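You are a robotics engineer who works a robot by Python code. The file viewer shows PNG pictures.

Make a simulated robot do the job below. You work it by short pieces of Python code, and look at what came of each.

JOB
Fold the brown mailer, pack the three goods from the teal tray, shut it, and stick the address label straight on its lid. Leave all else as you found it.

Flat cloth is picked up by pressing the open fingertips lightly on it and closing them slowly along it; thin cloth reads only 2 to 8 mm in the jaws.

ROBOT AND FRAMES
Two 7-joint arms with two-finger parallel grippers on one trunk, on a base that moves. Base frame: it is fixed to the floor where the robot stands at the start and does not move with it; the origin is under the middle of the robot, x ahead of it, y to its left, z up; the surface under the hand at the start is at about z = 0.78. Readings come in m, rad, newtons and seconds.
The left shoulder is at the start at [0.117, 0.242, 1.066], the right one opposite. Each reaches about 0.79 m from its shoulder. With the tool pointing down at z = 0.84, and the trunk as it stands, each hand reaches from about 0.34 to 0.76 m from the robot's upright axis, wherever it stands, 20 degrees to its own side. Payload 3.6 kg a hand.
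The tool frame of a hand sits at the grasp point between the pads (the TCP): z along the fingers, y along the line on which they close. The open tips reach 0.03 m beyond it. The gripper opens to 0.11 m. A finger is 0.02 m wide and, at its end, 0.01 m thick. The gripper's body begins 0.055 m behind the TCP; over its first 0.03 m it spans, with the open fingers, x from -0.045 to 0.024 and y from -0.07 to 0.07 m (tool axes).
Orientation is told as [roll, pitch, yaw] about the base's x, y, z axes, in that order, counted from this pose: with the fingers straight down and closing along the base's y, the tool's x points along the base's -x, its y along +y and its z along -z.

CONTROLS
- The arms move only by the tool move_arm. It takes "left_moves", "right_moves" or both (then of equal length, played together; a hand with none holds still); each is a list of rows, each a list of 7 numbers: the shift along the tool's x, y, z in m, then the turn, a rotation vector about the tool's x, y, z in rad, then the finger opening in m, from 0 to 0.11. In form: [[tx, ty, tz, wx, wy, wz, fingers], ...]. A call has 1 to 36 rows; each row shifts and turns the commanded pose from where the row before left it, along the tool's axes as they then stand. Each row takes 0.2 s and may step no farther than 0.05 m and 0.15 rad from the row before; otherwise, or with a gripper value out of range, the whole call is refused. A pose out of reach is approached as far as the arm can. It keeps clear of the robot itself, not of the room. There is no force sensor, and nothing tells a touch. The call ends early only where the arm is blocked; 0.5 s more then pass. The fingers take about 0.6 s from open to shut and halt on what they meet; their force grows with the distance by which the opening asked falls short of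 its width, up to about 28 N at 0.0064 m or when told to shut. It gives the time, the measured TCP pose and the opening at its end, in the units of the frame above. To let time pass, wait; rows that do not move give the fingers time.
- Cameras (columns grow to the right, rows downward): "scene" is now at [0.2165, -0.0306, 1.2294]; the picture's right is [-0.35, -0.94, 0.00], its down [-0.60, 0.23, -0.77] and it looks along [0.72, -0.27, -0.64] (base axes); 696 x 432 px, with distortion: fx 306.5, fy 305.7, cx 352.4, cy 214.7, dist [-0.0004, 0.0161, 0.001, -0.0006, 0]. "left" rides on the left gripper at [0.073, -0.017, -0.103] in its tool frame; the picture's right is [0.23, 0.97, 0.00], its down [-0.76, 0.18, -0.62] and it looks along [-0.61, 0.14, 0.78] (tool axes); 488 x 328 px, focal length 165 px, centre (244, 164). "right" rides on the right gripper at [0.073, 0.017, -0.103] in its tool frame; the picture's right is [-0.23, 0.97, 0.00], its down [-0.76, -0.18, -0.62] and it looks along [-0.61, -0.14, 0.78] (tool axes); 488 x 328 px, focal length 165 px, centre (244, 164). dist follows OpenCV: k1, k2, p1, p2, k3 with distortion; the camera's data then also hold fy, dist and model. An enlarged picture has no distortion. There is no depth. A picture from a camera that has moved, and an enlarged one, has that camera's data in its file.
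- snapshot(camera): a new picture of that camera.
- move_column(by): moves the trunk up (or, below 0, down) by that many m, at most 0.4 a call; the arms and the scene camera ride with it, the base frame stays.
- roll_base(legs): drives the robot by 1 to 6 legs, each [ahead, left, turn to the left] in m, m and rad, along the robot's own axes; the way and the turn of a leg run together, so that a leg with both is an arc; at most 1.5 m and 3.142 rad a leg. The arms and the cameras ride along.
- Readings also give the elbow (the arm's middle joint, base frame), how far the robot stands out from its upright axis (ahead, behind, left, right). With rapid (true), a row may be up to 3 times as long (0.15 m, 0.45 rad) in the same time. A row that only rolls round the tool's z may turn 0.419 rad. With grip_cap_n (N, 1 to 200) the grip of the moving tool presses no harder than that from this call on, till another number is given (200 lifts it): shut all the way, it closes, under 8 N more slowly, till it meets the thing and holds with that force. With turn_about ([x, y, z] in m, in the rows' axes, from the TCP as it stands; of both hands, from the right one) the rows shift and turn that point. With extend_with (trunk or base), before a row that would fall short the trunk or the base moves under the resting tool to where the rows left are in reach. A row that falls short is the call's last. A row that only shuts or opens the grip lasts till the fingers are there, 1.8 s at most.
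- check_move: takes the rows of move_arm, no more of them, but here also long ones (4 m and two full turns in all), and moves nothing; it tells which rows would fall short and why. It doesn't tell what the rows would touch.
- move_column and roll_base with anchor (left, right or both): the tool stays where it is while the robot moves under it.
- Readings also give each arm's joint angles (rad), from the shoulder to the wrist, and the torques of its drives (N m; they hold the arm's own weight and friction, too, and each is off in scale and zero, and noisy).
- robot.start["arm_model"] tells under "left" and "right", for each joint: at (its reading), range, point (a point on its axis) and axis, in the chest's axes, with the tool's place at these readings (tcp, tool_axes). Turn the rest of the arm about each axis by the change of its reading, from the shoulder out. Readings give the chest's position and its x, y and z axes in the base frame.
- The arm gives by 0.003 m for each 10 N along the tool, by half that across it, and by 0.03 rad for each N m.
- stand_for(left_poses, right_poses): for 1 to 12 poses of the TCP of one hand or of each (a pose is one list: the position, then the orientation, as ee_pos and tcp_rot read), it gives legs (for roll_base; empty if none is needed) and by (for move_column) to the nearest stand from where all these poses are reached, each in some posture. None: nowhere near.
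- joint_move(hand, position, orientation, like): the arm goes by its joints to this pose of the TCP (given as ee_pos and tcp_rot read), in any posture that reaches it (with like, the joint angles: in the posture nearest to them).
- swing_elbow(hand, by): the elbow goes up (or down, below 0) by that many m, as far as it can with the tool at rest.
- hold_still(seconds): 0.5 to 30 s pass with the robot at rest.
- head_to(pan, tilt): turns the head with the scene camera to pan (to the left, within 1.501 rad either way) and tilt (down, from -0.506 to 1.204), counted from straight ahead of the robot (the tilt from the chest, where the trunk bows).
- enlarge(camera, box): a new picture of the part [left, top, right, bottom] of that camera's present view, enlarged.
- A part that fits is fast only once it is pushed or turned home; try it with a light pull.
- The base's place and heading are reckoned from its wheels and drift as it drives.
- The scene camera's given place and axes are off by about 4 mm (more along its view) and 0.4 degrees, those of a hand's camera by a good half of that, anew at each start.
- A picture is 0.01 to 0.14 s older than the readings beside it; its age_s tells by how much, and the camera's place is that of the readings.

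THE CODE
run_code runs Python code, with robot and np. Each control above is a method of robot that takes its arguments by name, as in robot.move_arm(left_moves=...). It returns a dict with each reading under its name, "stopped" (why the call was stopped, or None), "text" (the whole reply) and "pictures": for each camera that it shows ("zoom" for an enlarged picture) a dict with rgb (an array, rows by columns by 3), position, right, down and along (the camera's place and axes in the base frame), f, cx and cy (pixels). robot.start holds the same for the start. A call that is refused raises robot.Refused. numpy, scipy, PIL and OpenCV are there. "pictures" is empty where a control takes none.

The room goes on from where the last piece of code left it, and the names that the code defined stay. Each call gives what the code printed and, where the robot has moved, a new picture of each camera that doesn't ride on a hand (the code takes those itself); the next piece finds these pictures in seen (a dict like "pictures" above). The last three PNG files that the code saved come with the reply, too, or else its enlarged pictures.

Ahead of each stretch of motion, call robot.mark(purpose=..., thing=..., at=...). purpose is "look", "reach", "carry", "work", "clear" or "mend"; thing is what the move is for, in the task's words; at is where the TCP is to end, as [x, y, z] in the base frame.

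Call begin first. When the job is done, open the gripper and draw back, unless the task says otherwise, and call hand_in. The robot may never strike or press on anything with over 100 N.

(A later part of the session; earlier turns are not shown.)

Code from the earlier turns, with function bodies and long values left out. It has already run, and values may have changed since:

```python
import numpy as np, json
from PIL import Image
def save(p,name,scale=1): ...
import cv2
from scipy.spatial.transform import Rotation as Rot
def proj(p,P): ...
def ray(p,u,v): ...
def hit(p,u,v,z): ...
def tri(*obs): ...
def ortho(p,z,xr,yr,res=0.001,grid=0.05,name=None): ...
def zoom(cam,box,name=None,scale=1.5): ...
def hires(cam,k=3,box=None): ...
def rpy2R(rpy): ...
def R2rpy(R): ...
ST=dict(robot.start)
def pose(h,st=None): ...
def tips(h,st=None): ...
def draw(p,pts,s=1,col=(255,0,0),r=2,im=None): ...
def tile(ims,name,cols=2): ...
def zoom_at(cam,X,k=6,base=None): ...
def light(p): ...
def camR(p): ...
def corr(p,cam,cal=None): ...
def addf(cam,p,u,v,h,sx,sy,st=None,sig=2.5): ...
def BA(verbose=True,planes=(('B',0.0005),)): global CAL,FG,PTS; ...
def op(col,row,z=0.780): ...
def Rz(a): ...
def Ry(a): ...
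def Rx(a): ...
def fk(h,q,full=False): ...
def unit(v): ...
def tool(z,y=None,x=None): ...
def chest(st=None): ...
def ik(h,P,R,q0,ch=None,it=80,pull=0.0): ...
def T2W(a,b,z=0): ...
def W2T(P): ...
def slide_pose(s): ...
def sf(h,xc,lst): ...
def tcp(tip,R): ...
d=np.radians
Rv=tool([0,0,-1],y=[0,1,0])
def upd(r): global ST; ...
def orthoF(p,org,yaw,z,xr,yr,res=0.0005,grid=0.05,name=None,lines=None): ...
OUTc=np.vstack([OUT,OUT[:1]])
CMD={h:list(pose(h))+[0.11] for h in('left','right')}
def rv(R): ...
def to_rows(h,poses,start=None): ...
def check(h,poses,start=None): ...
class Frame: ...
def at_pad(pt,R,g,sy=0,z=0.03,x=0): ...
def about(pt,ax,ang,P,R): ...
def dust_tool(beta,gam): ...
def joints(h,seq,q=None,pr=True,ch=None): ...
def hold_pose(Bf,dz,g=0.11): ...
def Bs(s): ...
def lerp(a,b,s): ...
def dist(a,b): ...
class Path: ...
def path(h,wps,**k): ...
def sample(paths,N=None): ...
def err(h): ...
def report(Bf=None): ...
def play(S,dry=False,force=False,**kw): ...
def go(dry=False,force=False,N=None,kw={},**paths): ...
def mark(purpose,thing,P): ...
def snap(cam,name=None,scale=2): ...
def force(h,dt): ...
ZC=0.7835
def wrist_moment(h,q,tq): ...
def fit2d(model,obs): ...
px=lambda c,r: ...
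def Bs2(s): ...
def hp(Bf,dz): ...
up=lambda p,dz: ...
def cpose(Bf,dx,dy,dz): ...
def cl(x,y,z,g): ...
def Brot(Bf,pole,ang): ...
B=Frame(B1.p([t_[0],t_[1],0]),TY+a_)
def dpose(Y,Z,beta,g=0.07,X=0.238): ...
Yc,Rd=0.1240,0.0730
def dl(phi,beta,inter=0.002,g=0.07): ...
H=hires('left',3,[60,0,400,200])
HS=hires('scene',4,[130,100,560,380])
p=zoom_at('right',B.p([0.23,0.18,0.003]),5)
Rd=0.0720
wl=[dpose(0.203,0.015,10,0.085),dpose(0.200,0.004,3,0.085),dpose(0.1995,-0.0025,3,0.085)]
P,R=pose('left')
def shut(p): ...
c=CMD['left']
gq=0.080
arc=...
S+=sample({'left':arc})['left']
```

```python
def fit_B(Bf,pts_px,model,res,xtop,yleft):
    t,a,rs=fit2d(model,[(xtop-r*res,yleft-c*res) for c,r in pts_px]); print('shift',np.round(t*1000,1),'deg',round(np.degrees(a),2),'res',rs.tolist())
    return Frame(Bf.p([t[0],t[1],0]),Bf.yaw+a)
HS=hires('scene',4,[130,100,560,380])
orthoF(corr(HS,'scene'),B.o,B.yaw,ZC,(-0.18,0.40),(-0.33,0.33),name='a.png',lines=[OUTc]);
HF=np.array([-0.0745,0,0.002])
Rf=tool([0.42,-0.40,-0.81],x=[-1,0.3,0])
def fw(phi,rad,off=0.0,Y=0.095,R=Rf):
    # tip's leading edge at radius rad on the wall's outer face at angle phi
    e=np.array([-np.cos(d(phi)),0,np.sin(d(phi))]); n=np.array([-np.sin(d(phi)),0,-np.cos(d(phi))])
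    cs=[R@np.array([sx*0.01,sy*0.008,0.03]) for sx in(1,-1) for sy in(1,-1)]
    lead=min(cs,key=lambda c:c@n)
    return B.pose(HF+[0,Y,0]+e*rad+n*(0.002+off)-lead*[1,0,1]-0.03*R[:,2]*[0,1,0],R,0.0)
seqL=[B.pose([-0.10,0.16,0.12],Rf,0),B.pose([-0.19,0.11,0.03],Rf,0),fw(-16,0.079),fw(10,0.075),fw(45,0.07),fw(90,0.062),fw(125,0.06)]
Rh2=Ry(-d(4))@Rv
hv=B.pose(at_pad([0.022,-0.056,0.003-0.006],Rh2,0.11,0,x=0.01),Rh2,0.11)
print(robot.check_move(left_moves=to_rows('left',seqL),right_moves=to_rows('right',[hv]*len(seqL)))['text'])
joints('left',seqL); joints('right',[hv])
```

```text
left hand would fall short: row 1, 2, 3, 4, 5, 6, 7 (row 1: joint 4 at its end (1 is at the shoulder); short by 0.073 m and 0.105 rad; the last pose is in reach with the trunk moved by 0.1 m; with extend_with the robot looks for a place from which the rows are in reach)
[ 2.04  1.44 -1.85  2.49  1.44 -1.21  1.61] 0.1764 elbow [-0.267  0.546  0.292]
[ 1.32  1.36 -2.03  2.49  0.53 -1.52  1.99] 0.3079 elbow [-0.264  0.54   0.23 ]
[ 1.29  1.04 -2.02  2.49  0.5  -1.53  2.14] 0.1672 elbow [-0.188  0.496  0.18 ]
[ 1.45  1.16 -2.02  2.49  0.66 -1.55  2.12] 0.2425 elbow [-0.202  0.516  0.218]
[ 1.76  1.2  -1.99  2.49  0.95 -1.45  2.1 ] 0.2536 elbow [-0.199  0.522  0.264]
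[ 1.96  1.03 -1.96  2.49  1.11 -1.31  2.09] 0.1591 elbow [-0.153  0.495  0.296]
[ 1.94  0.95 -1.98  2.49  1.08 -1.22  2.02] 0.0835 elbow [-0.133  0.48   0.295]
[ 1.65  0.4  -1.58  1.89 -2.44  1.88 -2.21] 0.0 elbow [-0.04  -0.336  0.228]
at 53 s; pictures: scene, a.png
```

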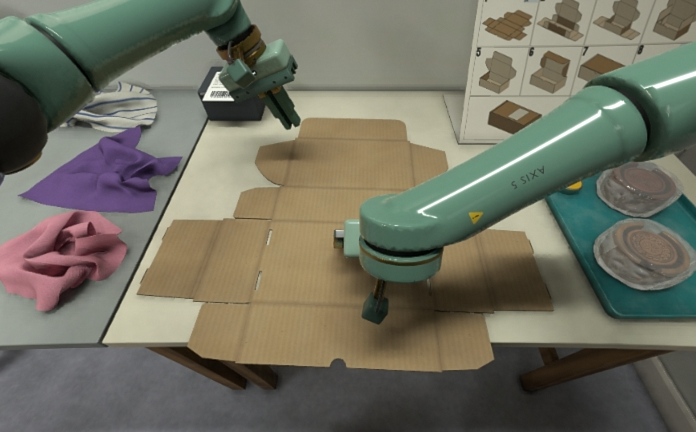

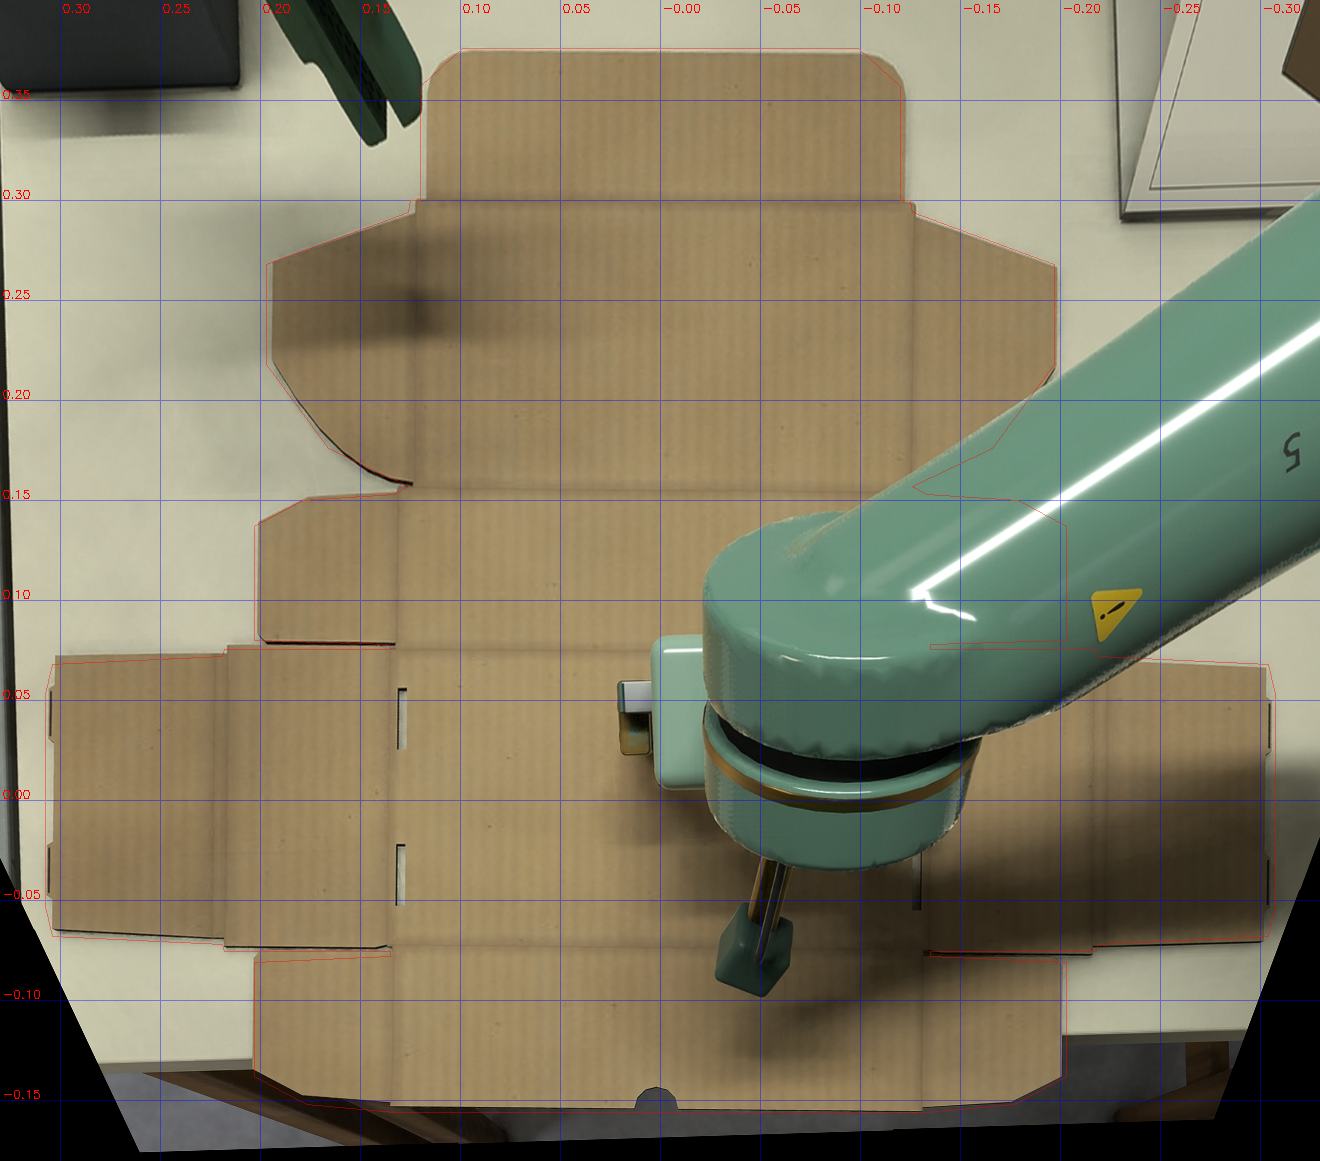

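```python
B=Frame(B.p([0.001,0.0,0]),B.yaw-d(0.55))
mark('reach','brown mailer',pose('right')[0])
r=upd(robot.move_column(by=0.10,anchor='right'))
print(r['text']); report(B)
```

```text
time_s: 55.3
left_ee_pos: [0.8065, -0.2126, 1.0042]
left_tcp_rot: [-0.384, -0.022, -0.204]
left_gripper_width: 0.0
left_joint angles: [1.709, -0.052, -0.738, 0.131, 1.738, -1.92, 0.74]
left_joint torques: [20.74, -0.49, 1.11, 3.73, 0.39, 0.24, 0.08]
left_elbow: [0.535, -0.0756, 1.1814]
right_ee_pos: [0.5626, -0.3385, 0.813]
right_tcp_rot: [0.0, -0.535, -0.18]
right_gripper_width: 0.1099
right_joint angles: [1.676, 0.243, -2.162, 1.915, -2.833, 1.431, -1.522]
right_joint torques: [8.48, -0.31, 2.01, 1.24, 0.61, -0.48, -0.07]
right_elbow: [0.4472, -0.5653, 1.1324]
trunk travel left (down, up): [-0.284, 0.479]
robot x, y, heading: [0.1161, -0.2094, -0.167]
stands out: [0.736, 0.311, 0.304, 0.359]
chest position: [0.1754, -0.2187, 1.17]
chest axes: [[0.9723, -0.1686, -0.1621], [0.1709, 0.9853, 0.0], [0.1597, -0.0277, 0.9868]]
head pan, tilt: [-0.002, 0.918]
left tcp [231.2 119.1 223.7] err mm [ -4.7   0.5 113. ] mrad [  0. -22.   2.] g 0.0 q [ 1.71 -0.05 -0.74  0.13  1.74 -1.92  0.74] elb [-0.06  0.19  0.4 ]
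right tcp [ 19.9 -56.2  32.5] err mm [-0.7 -1.4  7. ] mrad [  0. -11.  -5.] g 0.1099 q [ 1.68  0.24 -2.16  1.92 -2.83  1.43 -1.52] elb [-0.04 -0.3   0.35]
at 55 s; pictures: scene
```

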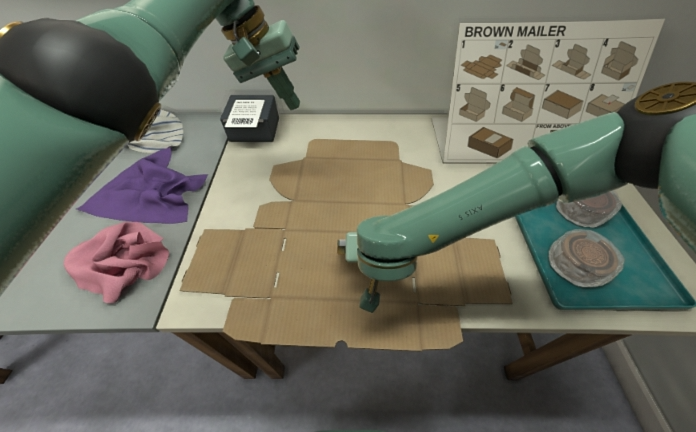

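```python
CMD['left']=list(pose('left'))+[0.0]
zoom('scene',[435,10,675,170],'a.png',2)
seqL=[B.pose([-0.10,0.16,0.12],Rf,0),B.pose([-0.19,0.11,0.03],Rf,0),fw(-16,0.079),fw(10,0.075),fw(45,0.07),fw(90,0.062),fw(125,0.06)]
print(robot.check_move(left_moves=to_rows('left',seqL),right_moves=to_rows('right',[hv]*len(seqL)))['text'])
joints('left',seqL); joints('right',[hv])
for p in seqL: print(np.round(B.inv(p[0]+0.03*p[1][:,2]),3))
```

```text
left hand would fall short: row 1, 2, 5 (row 1: joint 4 at its end (1 is at the shoulder); short by 0.019 m and 0.035 rad; another posture of the arm reaches the last pose; with extend_with the robot looks for a place from which the rows are in reach)
[ 2.95 -0.38 -1.    0.05  2.49 -2.84  0.48] 0.768 elbow [-0.287  0.103  0.655]
[ 2.95 -0.38 -0.48  0.05  2.84 -2.84  0.7 ] 0.8635 elbow [-0.295  0.113  0.662]
[ 2.95 -0.38 -0.59  0.05  2.84 -2.84  0.62] 0.8887 elbow [-0.294  0.11   0.661]
[ 2.95 -0.38 -0.57  0.05  2.84 -2.84  0.68] 0.8527 elbow [-0.294  0.111  0.661]
[ 2.95 -0.38 -0.64  0.05  2.84 -2.84  0.74] 0.8051 elbow [-0.294  0.109  0.66 ]
[ 2.95 -0.38 -0.82  0.05  2.84 -2.84  0.77] 0.7685 elbow [-0.291  0.106  0.657]
[ 2.95 -0.38 -0.96  0.05  2.84 -2.84  0.76] 0.769 elbow [-0.288  0.103  0.655]
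[ 1.34  0.34 -1.61  1.62 -2.53  1.69 -2.3 ] 0.0002 elbow [-0.089 -0.318  0.27 ]
[-0.087  0.148  0.096]
[-0.177  0.098  0.006]
[-0.156  0.095 -0.029]
[-0.155  0.095  0.006]
[-0.132  0.095  0.043]
[-0.087  0.095  0.062]
[-0.053  0.095  0.05 ]
at 55 s; pictures: scene, a.png
```

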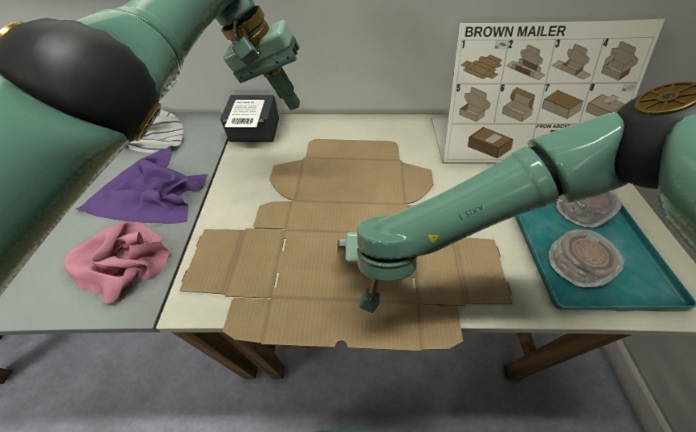

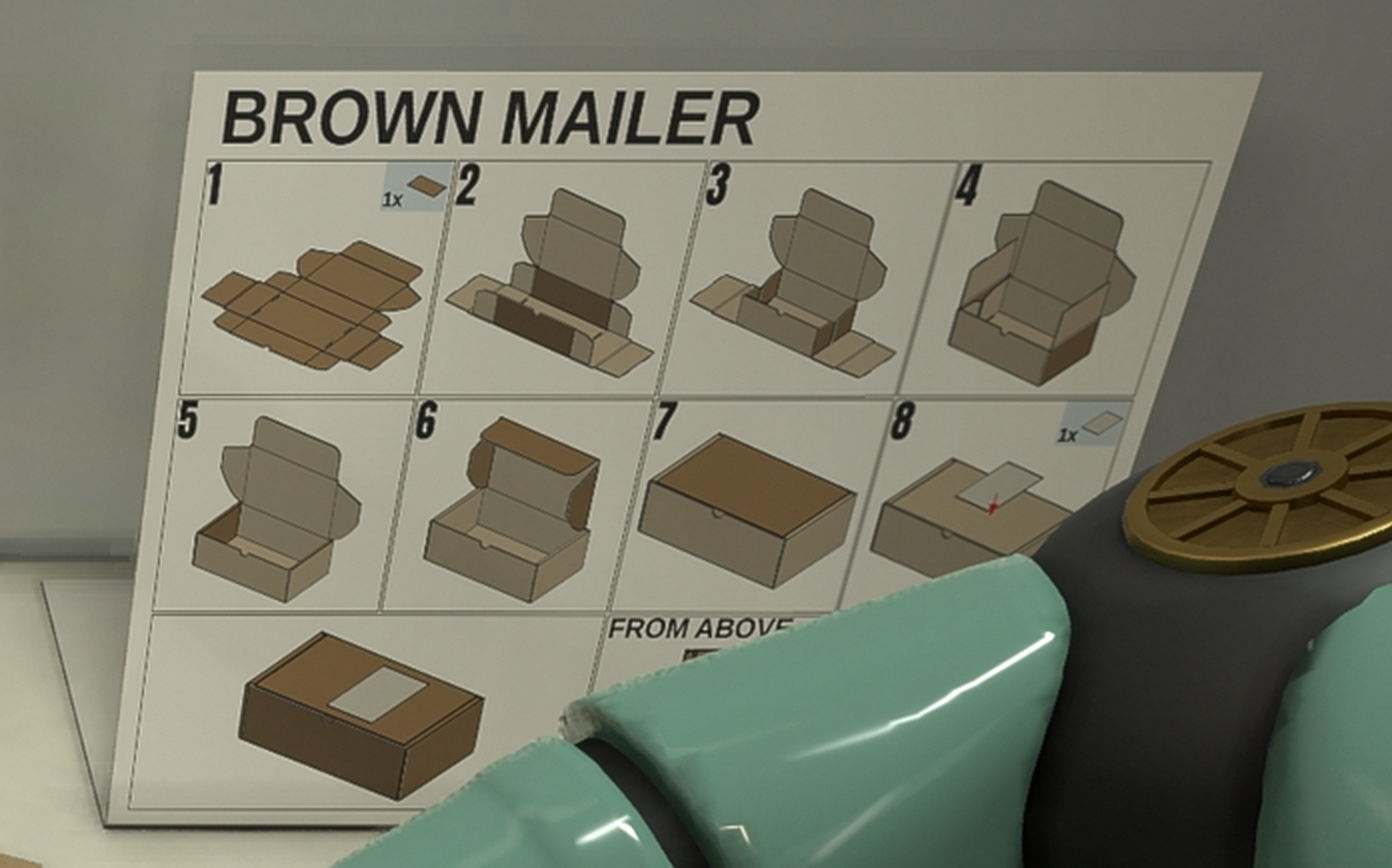

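```python
def Rfw(tx,ty=-0.17): return tool([tx,ty,-np.sqrt(1-tx*tx-ty*ty)],x=[-1,0,0])
Yf=0.10
app=[B.pose([-0.02,0.15,0.15],Rfw(0.0),0),B.pose([-0.185,0.115,0.075],Rfw(0.12),0),B.pose([-0.198,0.11,0.02],Rfw(0.3),0),fw(-17,0.083,Y=Yf,R=Rfw(0.42))]
swp=[fw(ph,rad,Y=Yf,R=Rfw(tx)) for ph,rad,tx in((-5,0.079,0.41),(10,0.077,0.37),(25,0.074,0.30),(45,0.069,0.22),(68,0.064,0.17),(90,0.062,0.15))]
print(robot.check_move(left_moves=to_rows('left',app+swp),right_moves=to_rows('right',[hv]*len(app+swp)))['text'])
joints('left',app+swp,q=np.array([1.8,0.7,-1.7,1.8,2.0,-1.5,1.5]))
for p in app+swp: print(np.round(B.inv(p[0]+0.03*p[1][:,2]),3))
```

```text
left hand would fall short: row 2, 3, 6, 7, 8 (row 2: joint 4 at its end (1 is at the shoulder); short by 0.035 m and 0.017 rad; another posture of the arm reaches the last pose; with extend_with the robot looks for a place from which the rows are in reach)
[ 1.74  0.81 -1.74  2.05  1.99 -1.5   1.62] 0.0001 elbow [-0.136  0.449  0.383]
[ 1.4   0.79 -1.89  2.49  1.3  -1.62  2.34] 0.0438 elbow [-0.147  0.443  0.3  ]
[ 1.09  0.76 -1.95  2.49  0.83 -1.75  2.44] 0.0186 elbow [-0.181  0.437  0.232]
[ 1.03  0.74 -1.96  2.43  0.62 -1.72  2.43] 0.0001 elbow [-0.189  0.431  0.216]
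[ 1.06  0.74 -1.94  2.48  0.7  -1.76  2.45] 0.0 elbow [-0.184  0.432  0.223]
[ 1.14  0.74 -1.92  2.49  0.85 -1.78  2.45] 0.0175 elbow [-0.171  0.432  0.24 ]
[ 1.29  0.74 -1.91  2.49  1.04 -1.72  2.42] 0.0218 elbow [-0.151  0.432  0.27 ]
[ 1.47  0.73 -1.91  2.49  1.24 -1.57  2.33] 0.0016 elbow [-0.133  0.431  0.311]
[ 1.58  0.73 -1.91  2.42  1.38 -1.46  2.19] 0.0001 elbow [-0.125  0.429  0.339]
[ 1.64  0.72 -1.9   2.33  1.46 -1.39  2.08] 0.0 elbow [-0.121  0.427  0.353]
[-0.02   0.145  0.12 ]
[-0.181  0.11   0.046]
[-0.189  0.105 -0.008]
[-0.162  0.1   -0.03 ]
[-0.162  0.1   -0.012]
[-0.16   0.1    0.008]
[-0.152  0.1    0.027]
[-0.134  0.1    0.046]
[-0.11   0.1    0.058]
[-0.086  0.1    0.064]
at 55 s; pictures: scene
```

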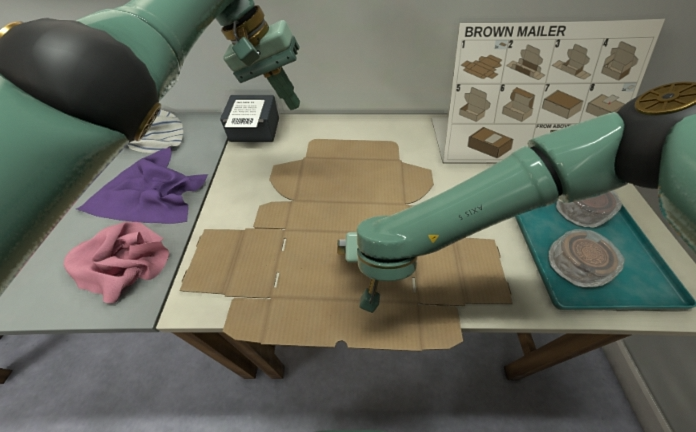

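```python
Yf=0.09
def Rfw(tx,ty=0.0): return tool([tx,ty,-np.sqrt(1-tx*tx-ty*ty)],x=[-1,0,0])
app=[B.pose([-0.03,0.13,0.13],Rfw(0.0),0),B.pose([-0.178,0.095,0.06],Rfw(0.0),0),B.pose([-0.192,0.09,0.01],Rfw(0.25),0),fw(-17,0.083,Y=Yf,R=Rfw(0.42))]
swp=[fw(ph,rad,Y=Yf,R=Rfw(tx)) for ph,rad,tx in((-5,0.079,0.41),(10,0.077,0.35),(25,0.074,0.27),(45,0.069,0.2),(68,0.064,0.15),(90,0.062,0.15))]
print(robot.check_move(left_moves=to_rows('left',app+swp),right_moves=to_rows('right',[hv]*len(app+swp)))['text'])
joints('left',app+swp,q=np.array([1.8,0.7,-1.7,1.8,2.0,-1.5,1.5]))
```

```text
left hand would fall short: row 3, 4, 5, 6 (row 3: the arm would meet the robot's body; short by 0.012 m and 0.052 rad; another posture of the arm reaches the last pose; with extend_with the robot looks for a place from which the rows are in reach)
[ 1.76  0.65 -1.82  2.04  1.96 -1.61  1.84] 0.0 elbow [-0.106  0.408  0.386]
[ 1.53  0.53 -1.97  2.41  1.57 -1.66  2.41] 0.0 elbow [-0.097  0.377  0.318]
[ 1.26  0.49 -2.05  2.41  1.17 -1.93  2.67] 0.0001 elbow [-0.121  0.365  0.243]
[ 1.16  0.49 -2.06  2.38  0.98 -2.06  2.71] 0.0002 elbow [-0.137  0.366  0.219]
[ 1.18  0.49 -2.03  2.42  1.06 -2.11  2.73] 0.0001 elbow [-0.133  0.367  0.226]
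[ 1.29  0.49 -2.    2.46  1.21 -2.07  2.73] 0.0001 elbow [-0.117  0.366  0.251]
[ 1.44  0.49 -1.99  2.46  1.34 -1.91  2.65] 0.0 elbow [-0.1    0.366  0.291]
[ 1.58  0.5  -1.97  2.42  1.47 -1.74  2.51] 0.0002 elbow [-0.09   0.369  0.333]
[ 1.67  0.52 -1.95  2.34  1.57 -1.63  2.35] 0.0001 elbow [-0.088  0.374  0.358]
[ 1.69  0.53 -1.94  2.27  1.6  -1.59  2.25] 0.0 elbow [-0.089  0.376  0.364]
at 55 s; pictures: scene
```

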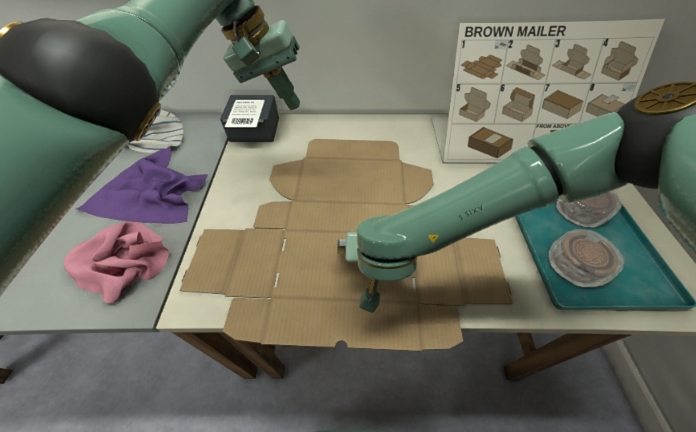

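```python
Yf=0.095
def Rfk(tilt,ty=-0.08):
    return tool([np.sin(d(tilt)),ty,-np.cos(d(tilt))],x=[0,1,0])
def fk_pose(phi,tilt,s=0.022,off=0.0,g=0.08):
    R=Rfk(tilt); e=np.array([-np.cos(d(phi)),0,np.sin(d(phi))]); n=np.array([-np.sin(d(phi)),0,-np.cos(d(phi))])
    E=HF+[0,Yf,0]+0.0805*e+0.002*n
    C=E+s*R[:,2] if phi<90-tilt else E-s*e
    return B.pose(at_pad(C-off*R[:,1],R,g,-1),R,g)
R_mid=Rz(d(-45))@Rv
app=[B.pose([0.06,0.13,0.16],R_mid,0.04),B.pose([-0.122,0.10,0.07],Rfk(8),0.08),fk_pose(0,25,0.005,0.012),fk_pose(0,27,0.024,0.004)]
swp=[fk_pose(ph,tl,s) for ph,tl,s in((2,27,0.024),(12,27,0.024),(25,25,0.024),(45,20,0.024),(68,14,0.024),(90,10,0.024))]
print(robot.check_move(left_moves=to_rows('left',app+swp),right_moves=to_rows('right',[hv]*len(app+swp)))['text'])
joints('left',app+swp,q=np.array([1.8,0.7,-1.7,1.8,2.0,-1.5,0.5]))
for p in app+swp: print(np.round(B.inv(p[0]+p[1]@[0,-0.04,0.03]),3),np.round(B.inv(p[0]+p[1]@[0,0.04,0.03]),3))
```

```text
every row is in reach
[ 1.8   0.53 -1.78  1.67  2.12 -1.66  0.8 ] 0.0 elbow [-0.088  0.376  0.401]
[ 1.51  0.65 -1.88  2.37  1.45 -1.61  0.68] 0.0003 elbow [-0.114  0.408  0.318]
[ 1.27  0.61 -1.98  2.44  0.97 -1.88  0.95] 0.0002 elbow [-0.135  0.399  0.254]
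[ 1.24  0.61 -1.98  2.38  0.89 -1.82  0.9 ] 0.0 elbow [-0.137  0.399  0.249]
[ 1.26  0.61 -1.97  2.38  0.91 -1.82  0.9 ] 0.0001 elbow [-0.135  0.399  0.254]
[ 1.3   0.61 -1.97  2.42  0.96 -1.85  0.92] 0.0 elbow [-0.129  0.398  0.263]
[ 1.38  0.61 -1.95  2.43  1.07 -1.82  0.9 ] 0.0 elbow [-0.121  0.399  0.282]
[ 1.5   0.62 -1.9   2.4   1.25 -1.7   0.79] 0.0001 elbow [-0.111  0.401  0.315]
[ 1.6   0.63 -1.86  2.28  1.45 -1.57  0.6 ] 0.0002 elbow [-0.106  0.402  0.343]
[ 1.64  0.62 -1.84  2.16  1.58 -1.5   0.44] 0.0001 elbow [-0.103  0.4    0.353]
[0.032 0.102 0.13 ] [0.088 0.158 0.13 ]
[-0.157  0.098  0.035] [-0.078  0.098  0.046]
[-0.164  0.095 -0.01 ] [-0.091  0.095  0.024]
[-0.148  0.093 -0.023] [-0.076  0.093  0.013]
[-0.144  0.093 -0.019] [-0.073  0.093  0.018]
[-0.143  0.093 -0.005] [-0.072  0.093  0.032]
[-0.138  0.093  0.013] [-0.066  0.093  0.046]
[-0.125  0.093  0.035] [-0.049  0.093  0.062]
[-0.101  0.093  0.053] [-0.023  0.093  0.072]
[-0.076  0.095  0.058] [0.002 0.095 0.072]
at 55 s; pictures: scene
```

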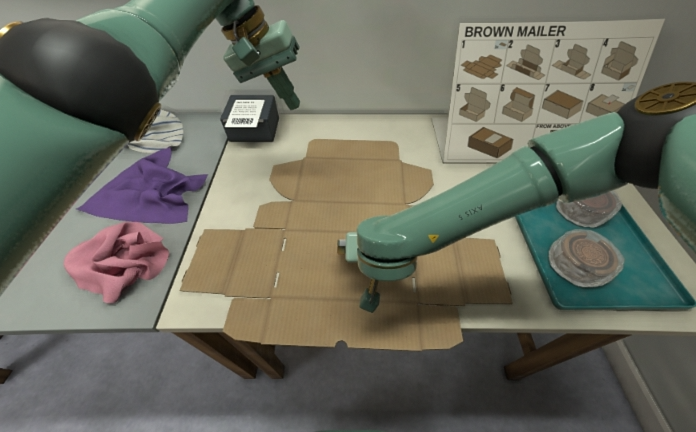

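```python
mark('reach','brown mailer',app[-1][0])
r=go(left=path('left',app,v=[0.22,0.22,0.1,0.05],blend=[0.06,0.025,0.004]),right=path('right',[lerp(CMD['right'],hv,0.5),hv],v=0.05,w=0.3),kw=dict(grip_cap_n=200))
report(B)
snap('left','a.png'); snap('right','b.png')
```

```text
18 rows, t= 59.1
left tcp [-127.1  106.5   22.3] err mm [-0.9  0.3  0.6] mrad [ 1.  0. -2.] g 0.0799 q [ 0.49  0.63 -1.21  2.38  0.78 -2.02  0.36] elb [-0.27  0.4   0.14]
right tcp [ 25.5 -52.5  32.8] err mm [ 3.1 -1.2  5.2] mrad [-0. -4.  4.] g 0.1099 q [ 1.65  0.28 -2.    1.62 -2.13  1.31 -2.05] elb [-0.06 -0.3   0.35]
left tcp [-126.6   95.7   22.3] err mm [-0.9  0.3  0.6] mrad [ 1.  0. -2.] g 0.0799 q [ 0.49  0.63 -1.21  2.38  0.78 -2.02  0.36] elb [-0.28  0.38  0.14]
right tcp [ 32.5 -56.8  32.8] err mm [ 3.1 -1.1  5.2] mrad [ 0. -4.  4.] g 0.1099 q [ 1.65  0.28 -2.    1.62 -2.13  1.31 -2.05] elb [-0.05 -0.31  0.35]
at 59 s; pictures: scene, a.png, b.png
```

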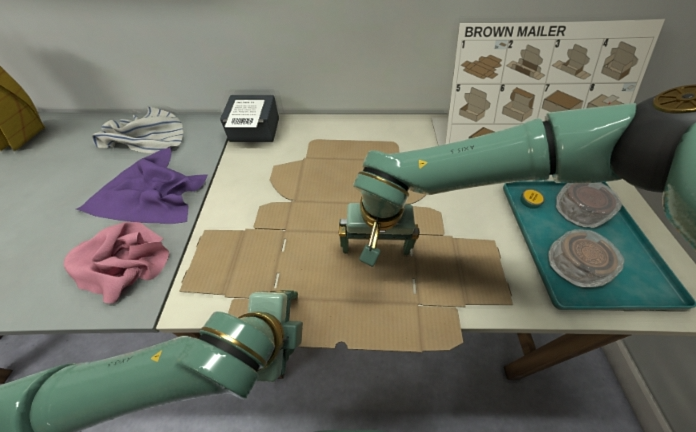

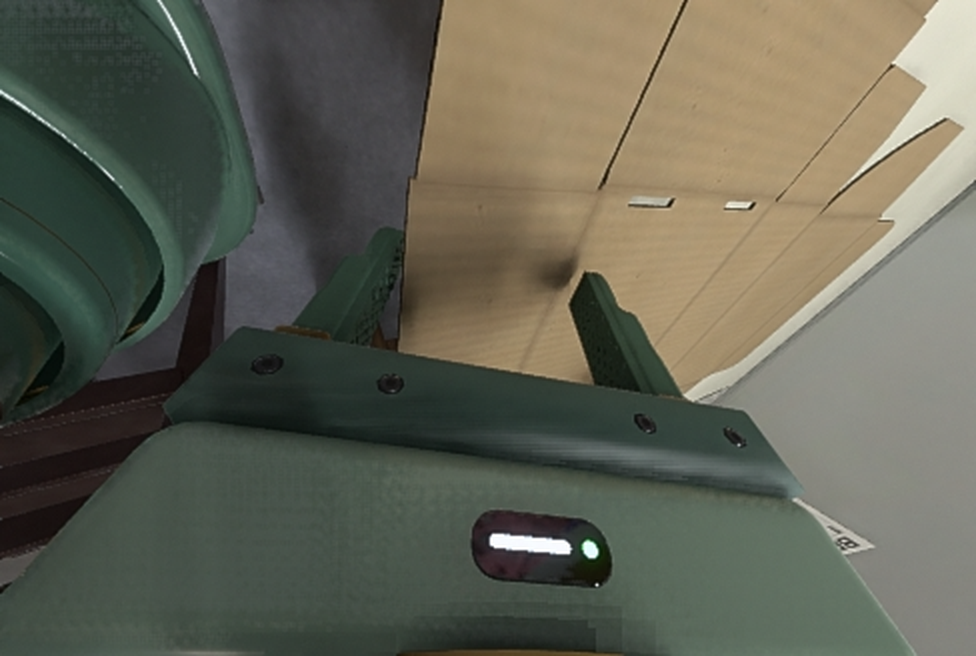

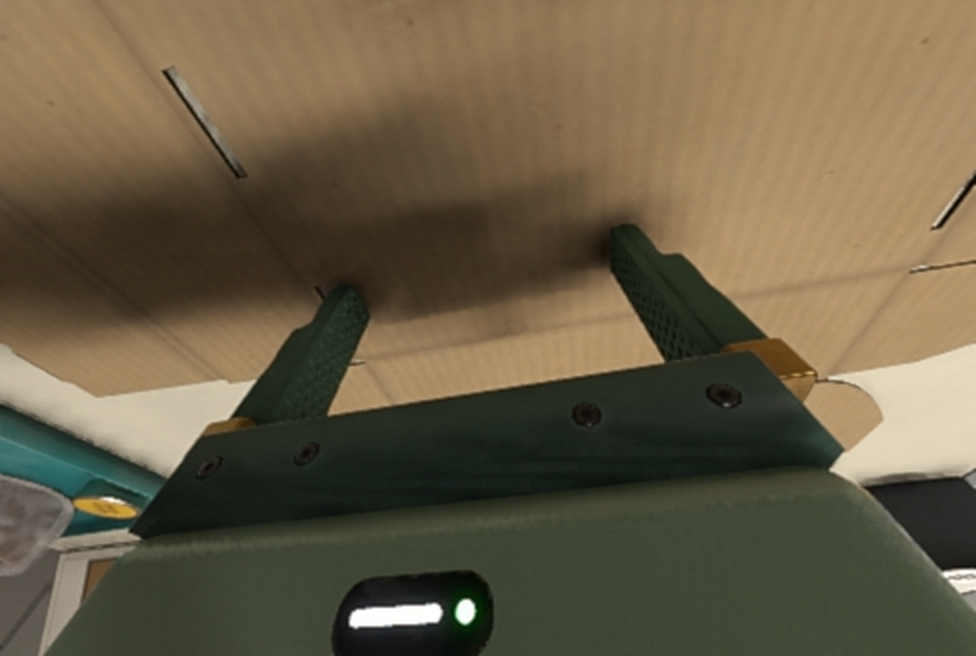

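```python
swp2=swp+[fk_pose(105,8,0.022),fk_pose(118,8,0.022)]
mark('work','brown mailer',swp2[-1][0])
tq=[]
r=go(left=path('left',swp2,v=[0.04,0.05]+[0.08]*6,blend=0.005))
print(ST['left_joint torques'])
p=snap('left','a.png'); snap('right','b.png')
def poly3(p,lines,s=1,col=(255,0,0),im=None):
    if im is None: im=cv2.resize(p['rgb'],None,fx=s,fy=s,interpolation=cv2.INTER_CUBIC) if s!=1 else p['rgb'].copy()
    for L in lines:
        L=np.array(L); L=np.concatenate([np.linspace(L[i],L[i+1],8) for i in range(len(L)-1)])
        uv=proj(p,L); ok=np.abs(uv).max(1)<5000; uv=(uv[ok]+0.5)*s-0.5
        if len(uv)>1: cv2.polylines(im,[np.int32(np.round(uv))],False,col,1,cv2.LINE_AA)
    return im
def hinge_angle(p,u,v,O,e0,e1,ax,Yax,Bf=None):
    """ray through (u,v) meets the plane ax=Yax of frame Bf; angle and radius about the hinge at O"""
    Bf=Bf or B; o,dd=ray(p,u,v); o=Bf.inv(o); dd=Bf.R.T@dd; ax=np.array(ax,float)
    X=o+dd*(Yax-o@ax)/(dd@ax)-np.array(O); return round(np.degrees(np.arctan2(X@np.array(e1),X@np.array(e0))),1),round(np.hypot(X@np.array(e1),X@np.array(e0)),4)
```

```text
12 rows, t= 62.0
left tcp [-15.6 103.8  90.6] err mm [-1.6  0.3  0.8] mrad [ 5.  9. -5.] g 0.0807 q [ 0.84  0.44 -0.89  2.02  1.71 -2.41  0.4 ] elb [-0.18  0.36  0.17]
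right tcp [ 25.4 -52.6  32.9] err mm [ 3.  -1.3  5.3] mrad [-1. -8. -1.] g 0.1098 q [ 1.65  0.28 -2.    1.62 -2.14  1.31 -2.05] elb [-0.06 -0.3   0.35]
[13.09, -0.1, 5.84, 2.59, -1.02, -0.18, 0.06]
at 62 s; pictures: scene, a.png, b.png
```

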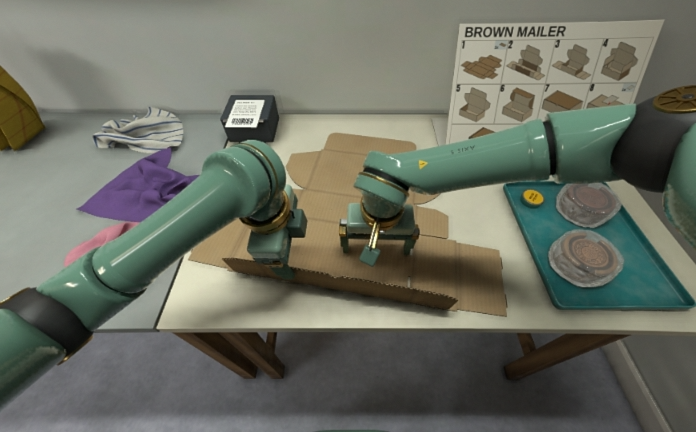

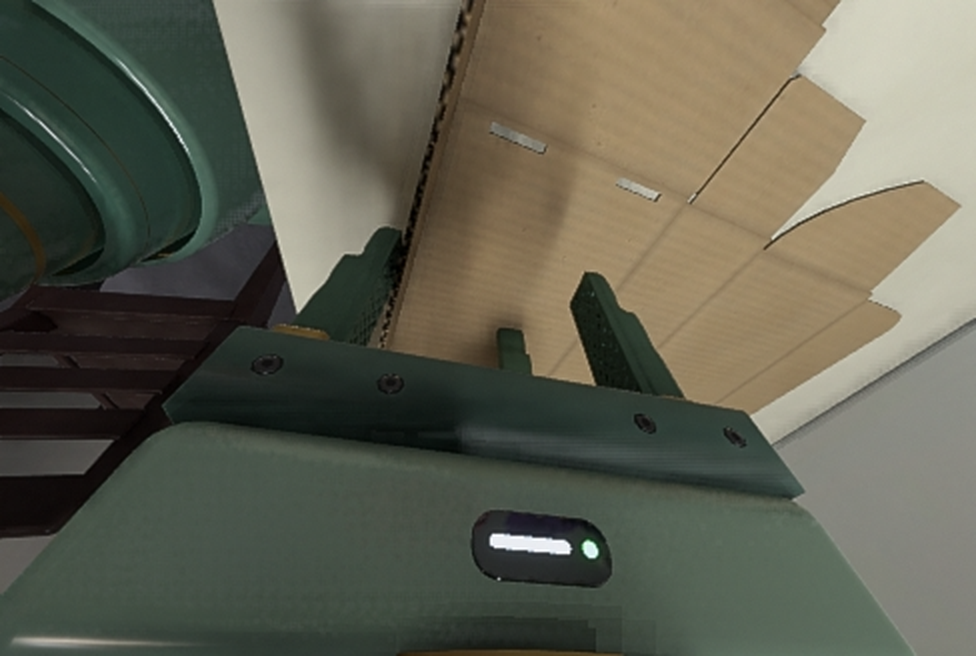

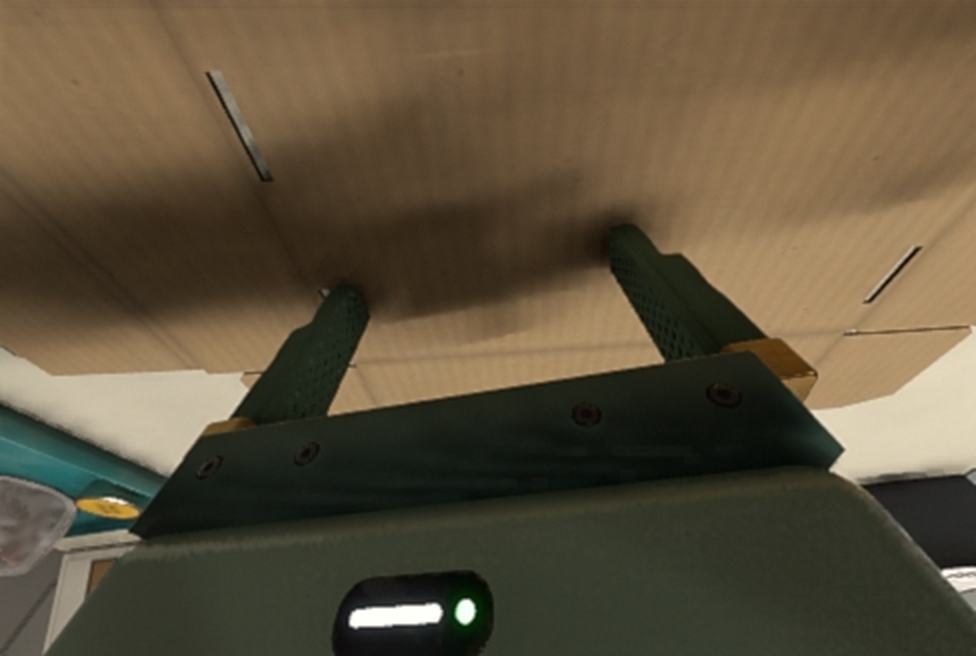

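```python
def model_lines(Bf,fw=0,bw=0,lid=0,tuck=0,ears=(0,0,0,0),side=(0,0),roll=(0,0),dust=(0,0),pitch=0):
    """outline of each panel (inner face); ears: FL,FR,BL,BR; side/roll/dust: L,R ; degrees"""
    z=0.003; out={}
    def rot(P,o,ax,a): return (np.array(P)-o)@Rot.from_rotvec(np.array(ax,float)*d(a)).as_matrix().T+o
    def pl(pts,s=1): P=np.array([[x/1000,s*y/1000,z] for x,y in pts]); return np.vstack([P,P[:1]])
    hz=0.0015
    Fh=lambda P:rot(P,np.array([-0.0745,0,hz]),[0,1,0],fw)
    Bh=lambda P:rot(P,np.array([0.0745,0,hz]),[0,-1,0],bw)
    Lh=lambda P:Bh(rot(P,np.array([0.155,0,hz]),[0,-1,0],lid))
    out['base']=pl([(-74.5,134),(74.5,134),(74.5,-134),(-74.5,-134)])
    out['fw']=Fh(pl([(-74.5,132.5),(-155,132.5),(-155,-132.5),(-74.5,-132.5)]))
    out['bw']=Bh(pl([(74.5,132.5),(155,132.5),(155,-132.5),(74.5,-132.5)]))
    out['lid']=Lh(pl([(155,125),(299.5,125),(299.5,-125),(155,-125)]))
    out['tuck']=Lh(rot(pl([(300,120),(356,120),(368,114),(374.5,100),(374.5,-100),(368,-114),(356,-120),(300,-120)]),np.array([0.3005,0,hz]),[0,-1,0],tuck))
    for k,s in enumerate((1,-1)):
        ax=[s,0,0]; n='LR'[k]
        out['eF'+n]=Fh(rot(pl([(-77,132.5),(-77,198),(-81,202),(-137,202),(-150,177),(-153,132.5)],s),np.array([0,s*0.1325,hz]),ax,ears[k]))
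        out['eB'+n]=Bh(rot(pl([(77,132.5),(77,198),(81,202),(137,202),(150,177),(153,132.5)],s),np.array([0,s*0.1325,hz]),ax,ears[2+k]))
        Sh=lambda P:rot(P,np.array([0,s*0.1345,hz]),ax,side[k])
        out['out'+n]=Sh(pl([(-75.5,134.5),(-75.5,217),(75.5,217),(75.5,134.5)],s))
        r1=roll[k]/2
        out['in'+n]=Sh(rot(rot(pl([(-72,224),(-68.5,303),(68.5,303),(72,224)],s),np.array([0,s*0.224,hz]),ax,r1),np.array([0,s*0.217,hz]),ax,r1))
        out['d'+n]=Lh(rot(pl([(157,125),(161,145),(176,167),(195,183),(218,196.5),(267,196.5),(293,125)],s),np.array([0,s*0.124,hz]),ax,dust[k]))
        for j,sx in enumerate((1,-1)): out['slot%s%d'%(n,j)]=pl([(sx*24,126.5),(sx*54.5,126.5),(sx*54.5,131),(sx*24,131)],s)
    res={}
    for k,P in out.items():
        if pitch: P=rot(P,np.array([0.0745,0,0]),[0,1,0],pitch)
        res[k]=P@Bf.R.T+Bf.o
    return res
HS=hires('scene',4,[150,110,560,340]); HSc=corr(HS,'scene')
orthoF(HSc,B.o,B.yaw,ZC,(-0.18,0.42),(-0.35,0.35),name='a.png',lines=[OUTc]);
save(HS,'b.png',0.85)
```

```text
at 62 s; pictures: a.png, b.png
```

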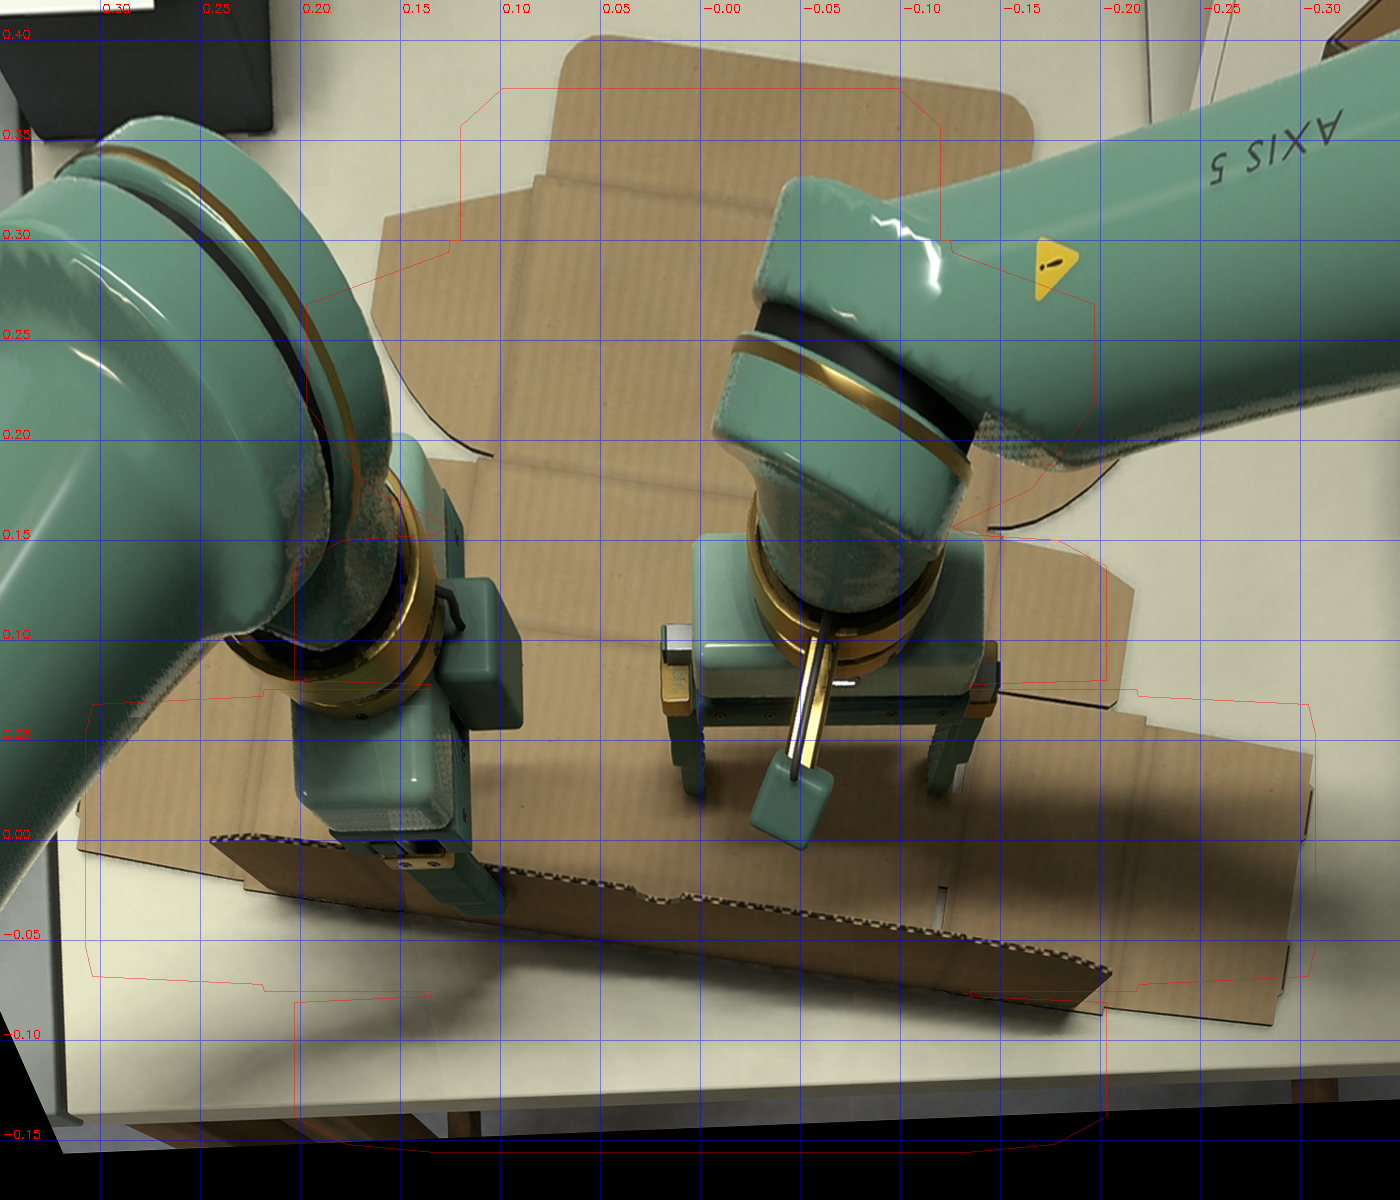

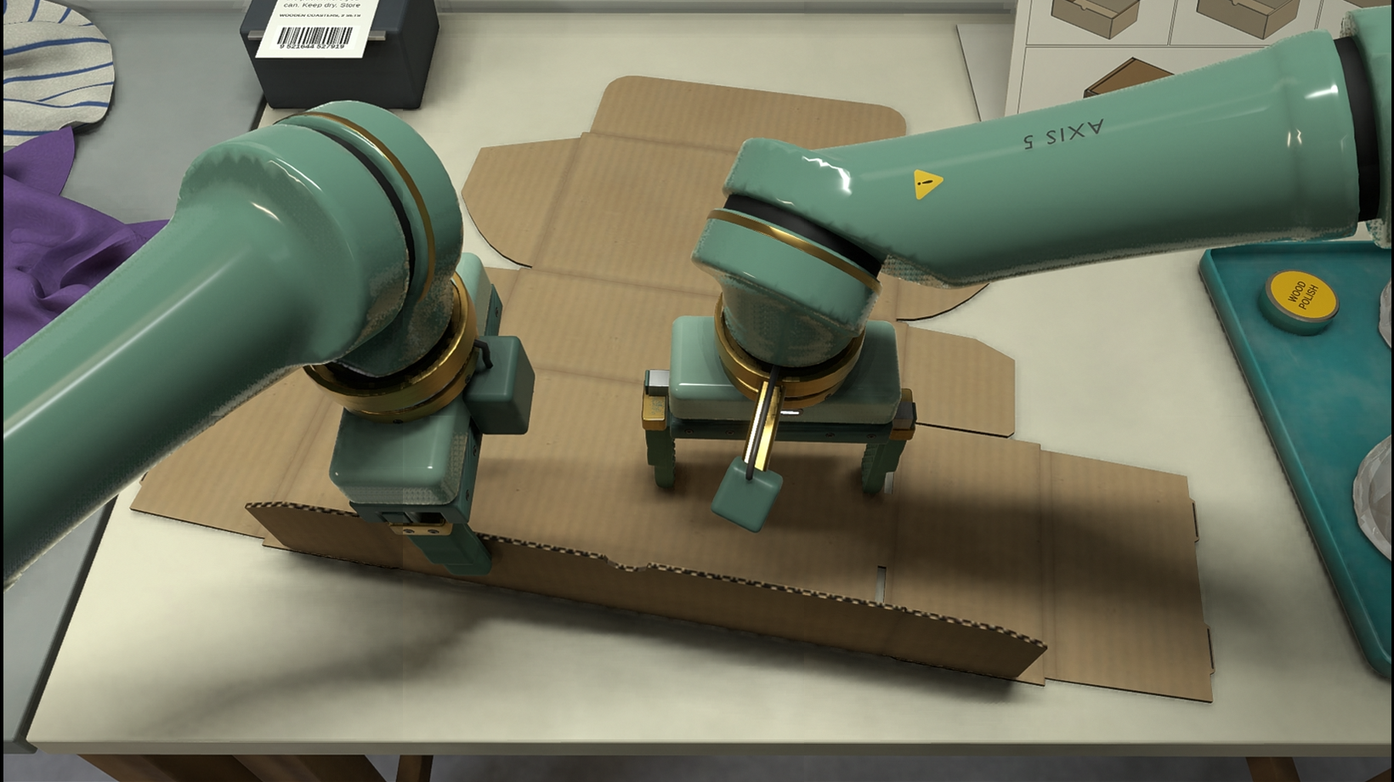

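```python
Bn=fit_B(B,[(545,176),(493,456),(989,527),(1312,754),(1273,1024),(78,849),(385,217)],[(0.2995,0.12),(0.157,0.125),(0.157,-0.125),(0.0685,-0.3025),(-0.0685,-0.3025),(-0.0685,0.3025),(0.267,0.1965)],0.0005,0.42,0.35)
print('wall',hinge_angle(HSc,1045/0.85,648/0.85,[-0.0745,0,0.0015],[-1,0,0],[0,0,1],[0,1,0],-0.202,Bn),hinge_angle(HSc,246/0.85,505/0.85,[-0.0745,0,0.0015],[-1,0,0],[0,0,1],[0,1,0],0.202,Bn))
c=CMD['left']
wl=[(c[0]+B.R@[-0.028,0,-0.002],c[1],0.08),(c[0]+B.R@[-0.04,0.02,0.05],c[1],0.08)]
Rw=dust_tool(d(35),d(35))
wl.append(B.pose([0.06,0.25,0.15],Rw,0.06))
mark('clear','brown mailer',wl[-1][0])
r=go(left=path('left',wl,v=[0.06,0.12,0.2],blend=[0.01,0.03]))
B=Bn
HS=hires('scene',4,[150,110,560,340]); HSc=corr(HS,'scene')
Image.fromarray(poly3(HSc,model_lines(B,fw=60).values(),0.85)).save('a.png')
snap('left','b.png')
```

```text
shift [19.   2.3] deg -8.34 res [[0.7, 0.1], [0.5, -0.2], [-0.3, 0.4], [-0.1, -0.9], [-0.6, -0.5], [-0.4, 0.6], [0.2, 0.6]]
wall (np.float64(84.2), np.float64(0.057)) (np.float64(83.4), np.float64(0.0637))
22 rows, t= 67.0
left tcp [ 65.7 254.3 148.6] err mm [ 0.1  1.4 -1.4] mrad [-4. -1. -1.] g 0.0602 q [ 0.68  0.83 -0.39  1.88  1.78 -1.68  1.64] elb [-0.24  0.46  0.21]
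right tcp [ 25.4 -52.6  32.8] err mm [ 3.  -1.3  5.2] mrad [-1. -5. -1.] g 0.1097 q [ 1.65  0.28 -2.    1.62 -2.14  1.31 -2.05] elb [-0.06 -0.3   0.35]
at 67 s; pictures: scene, a.png, b.png
```

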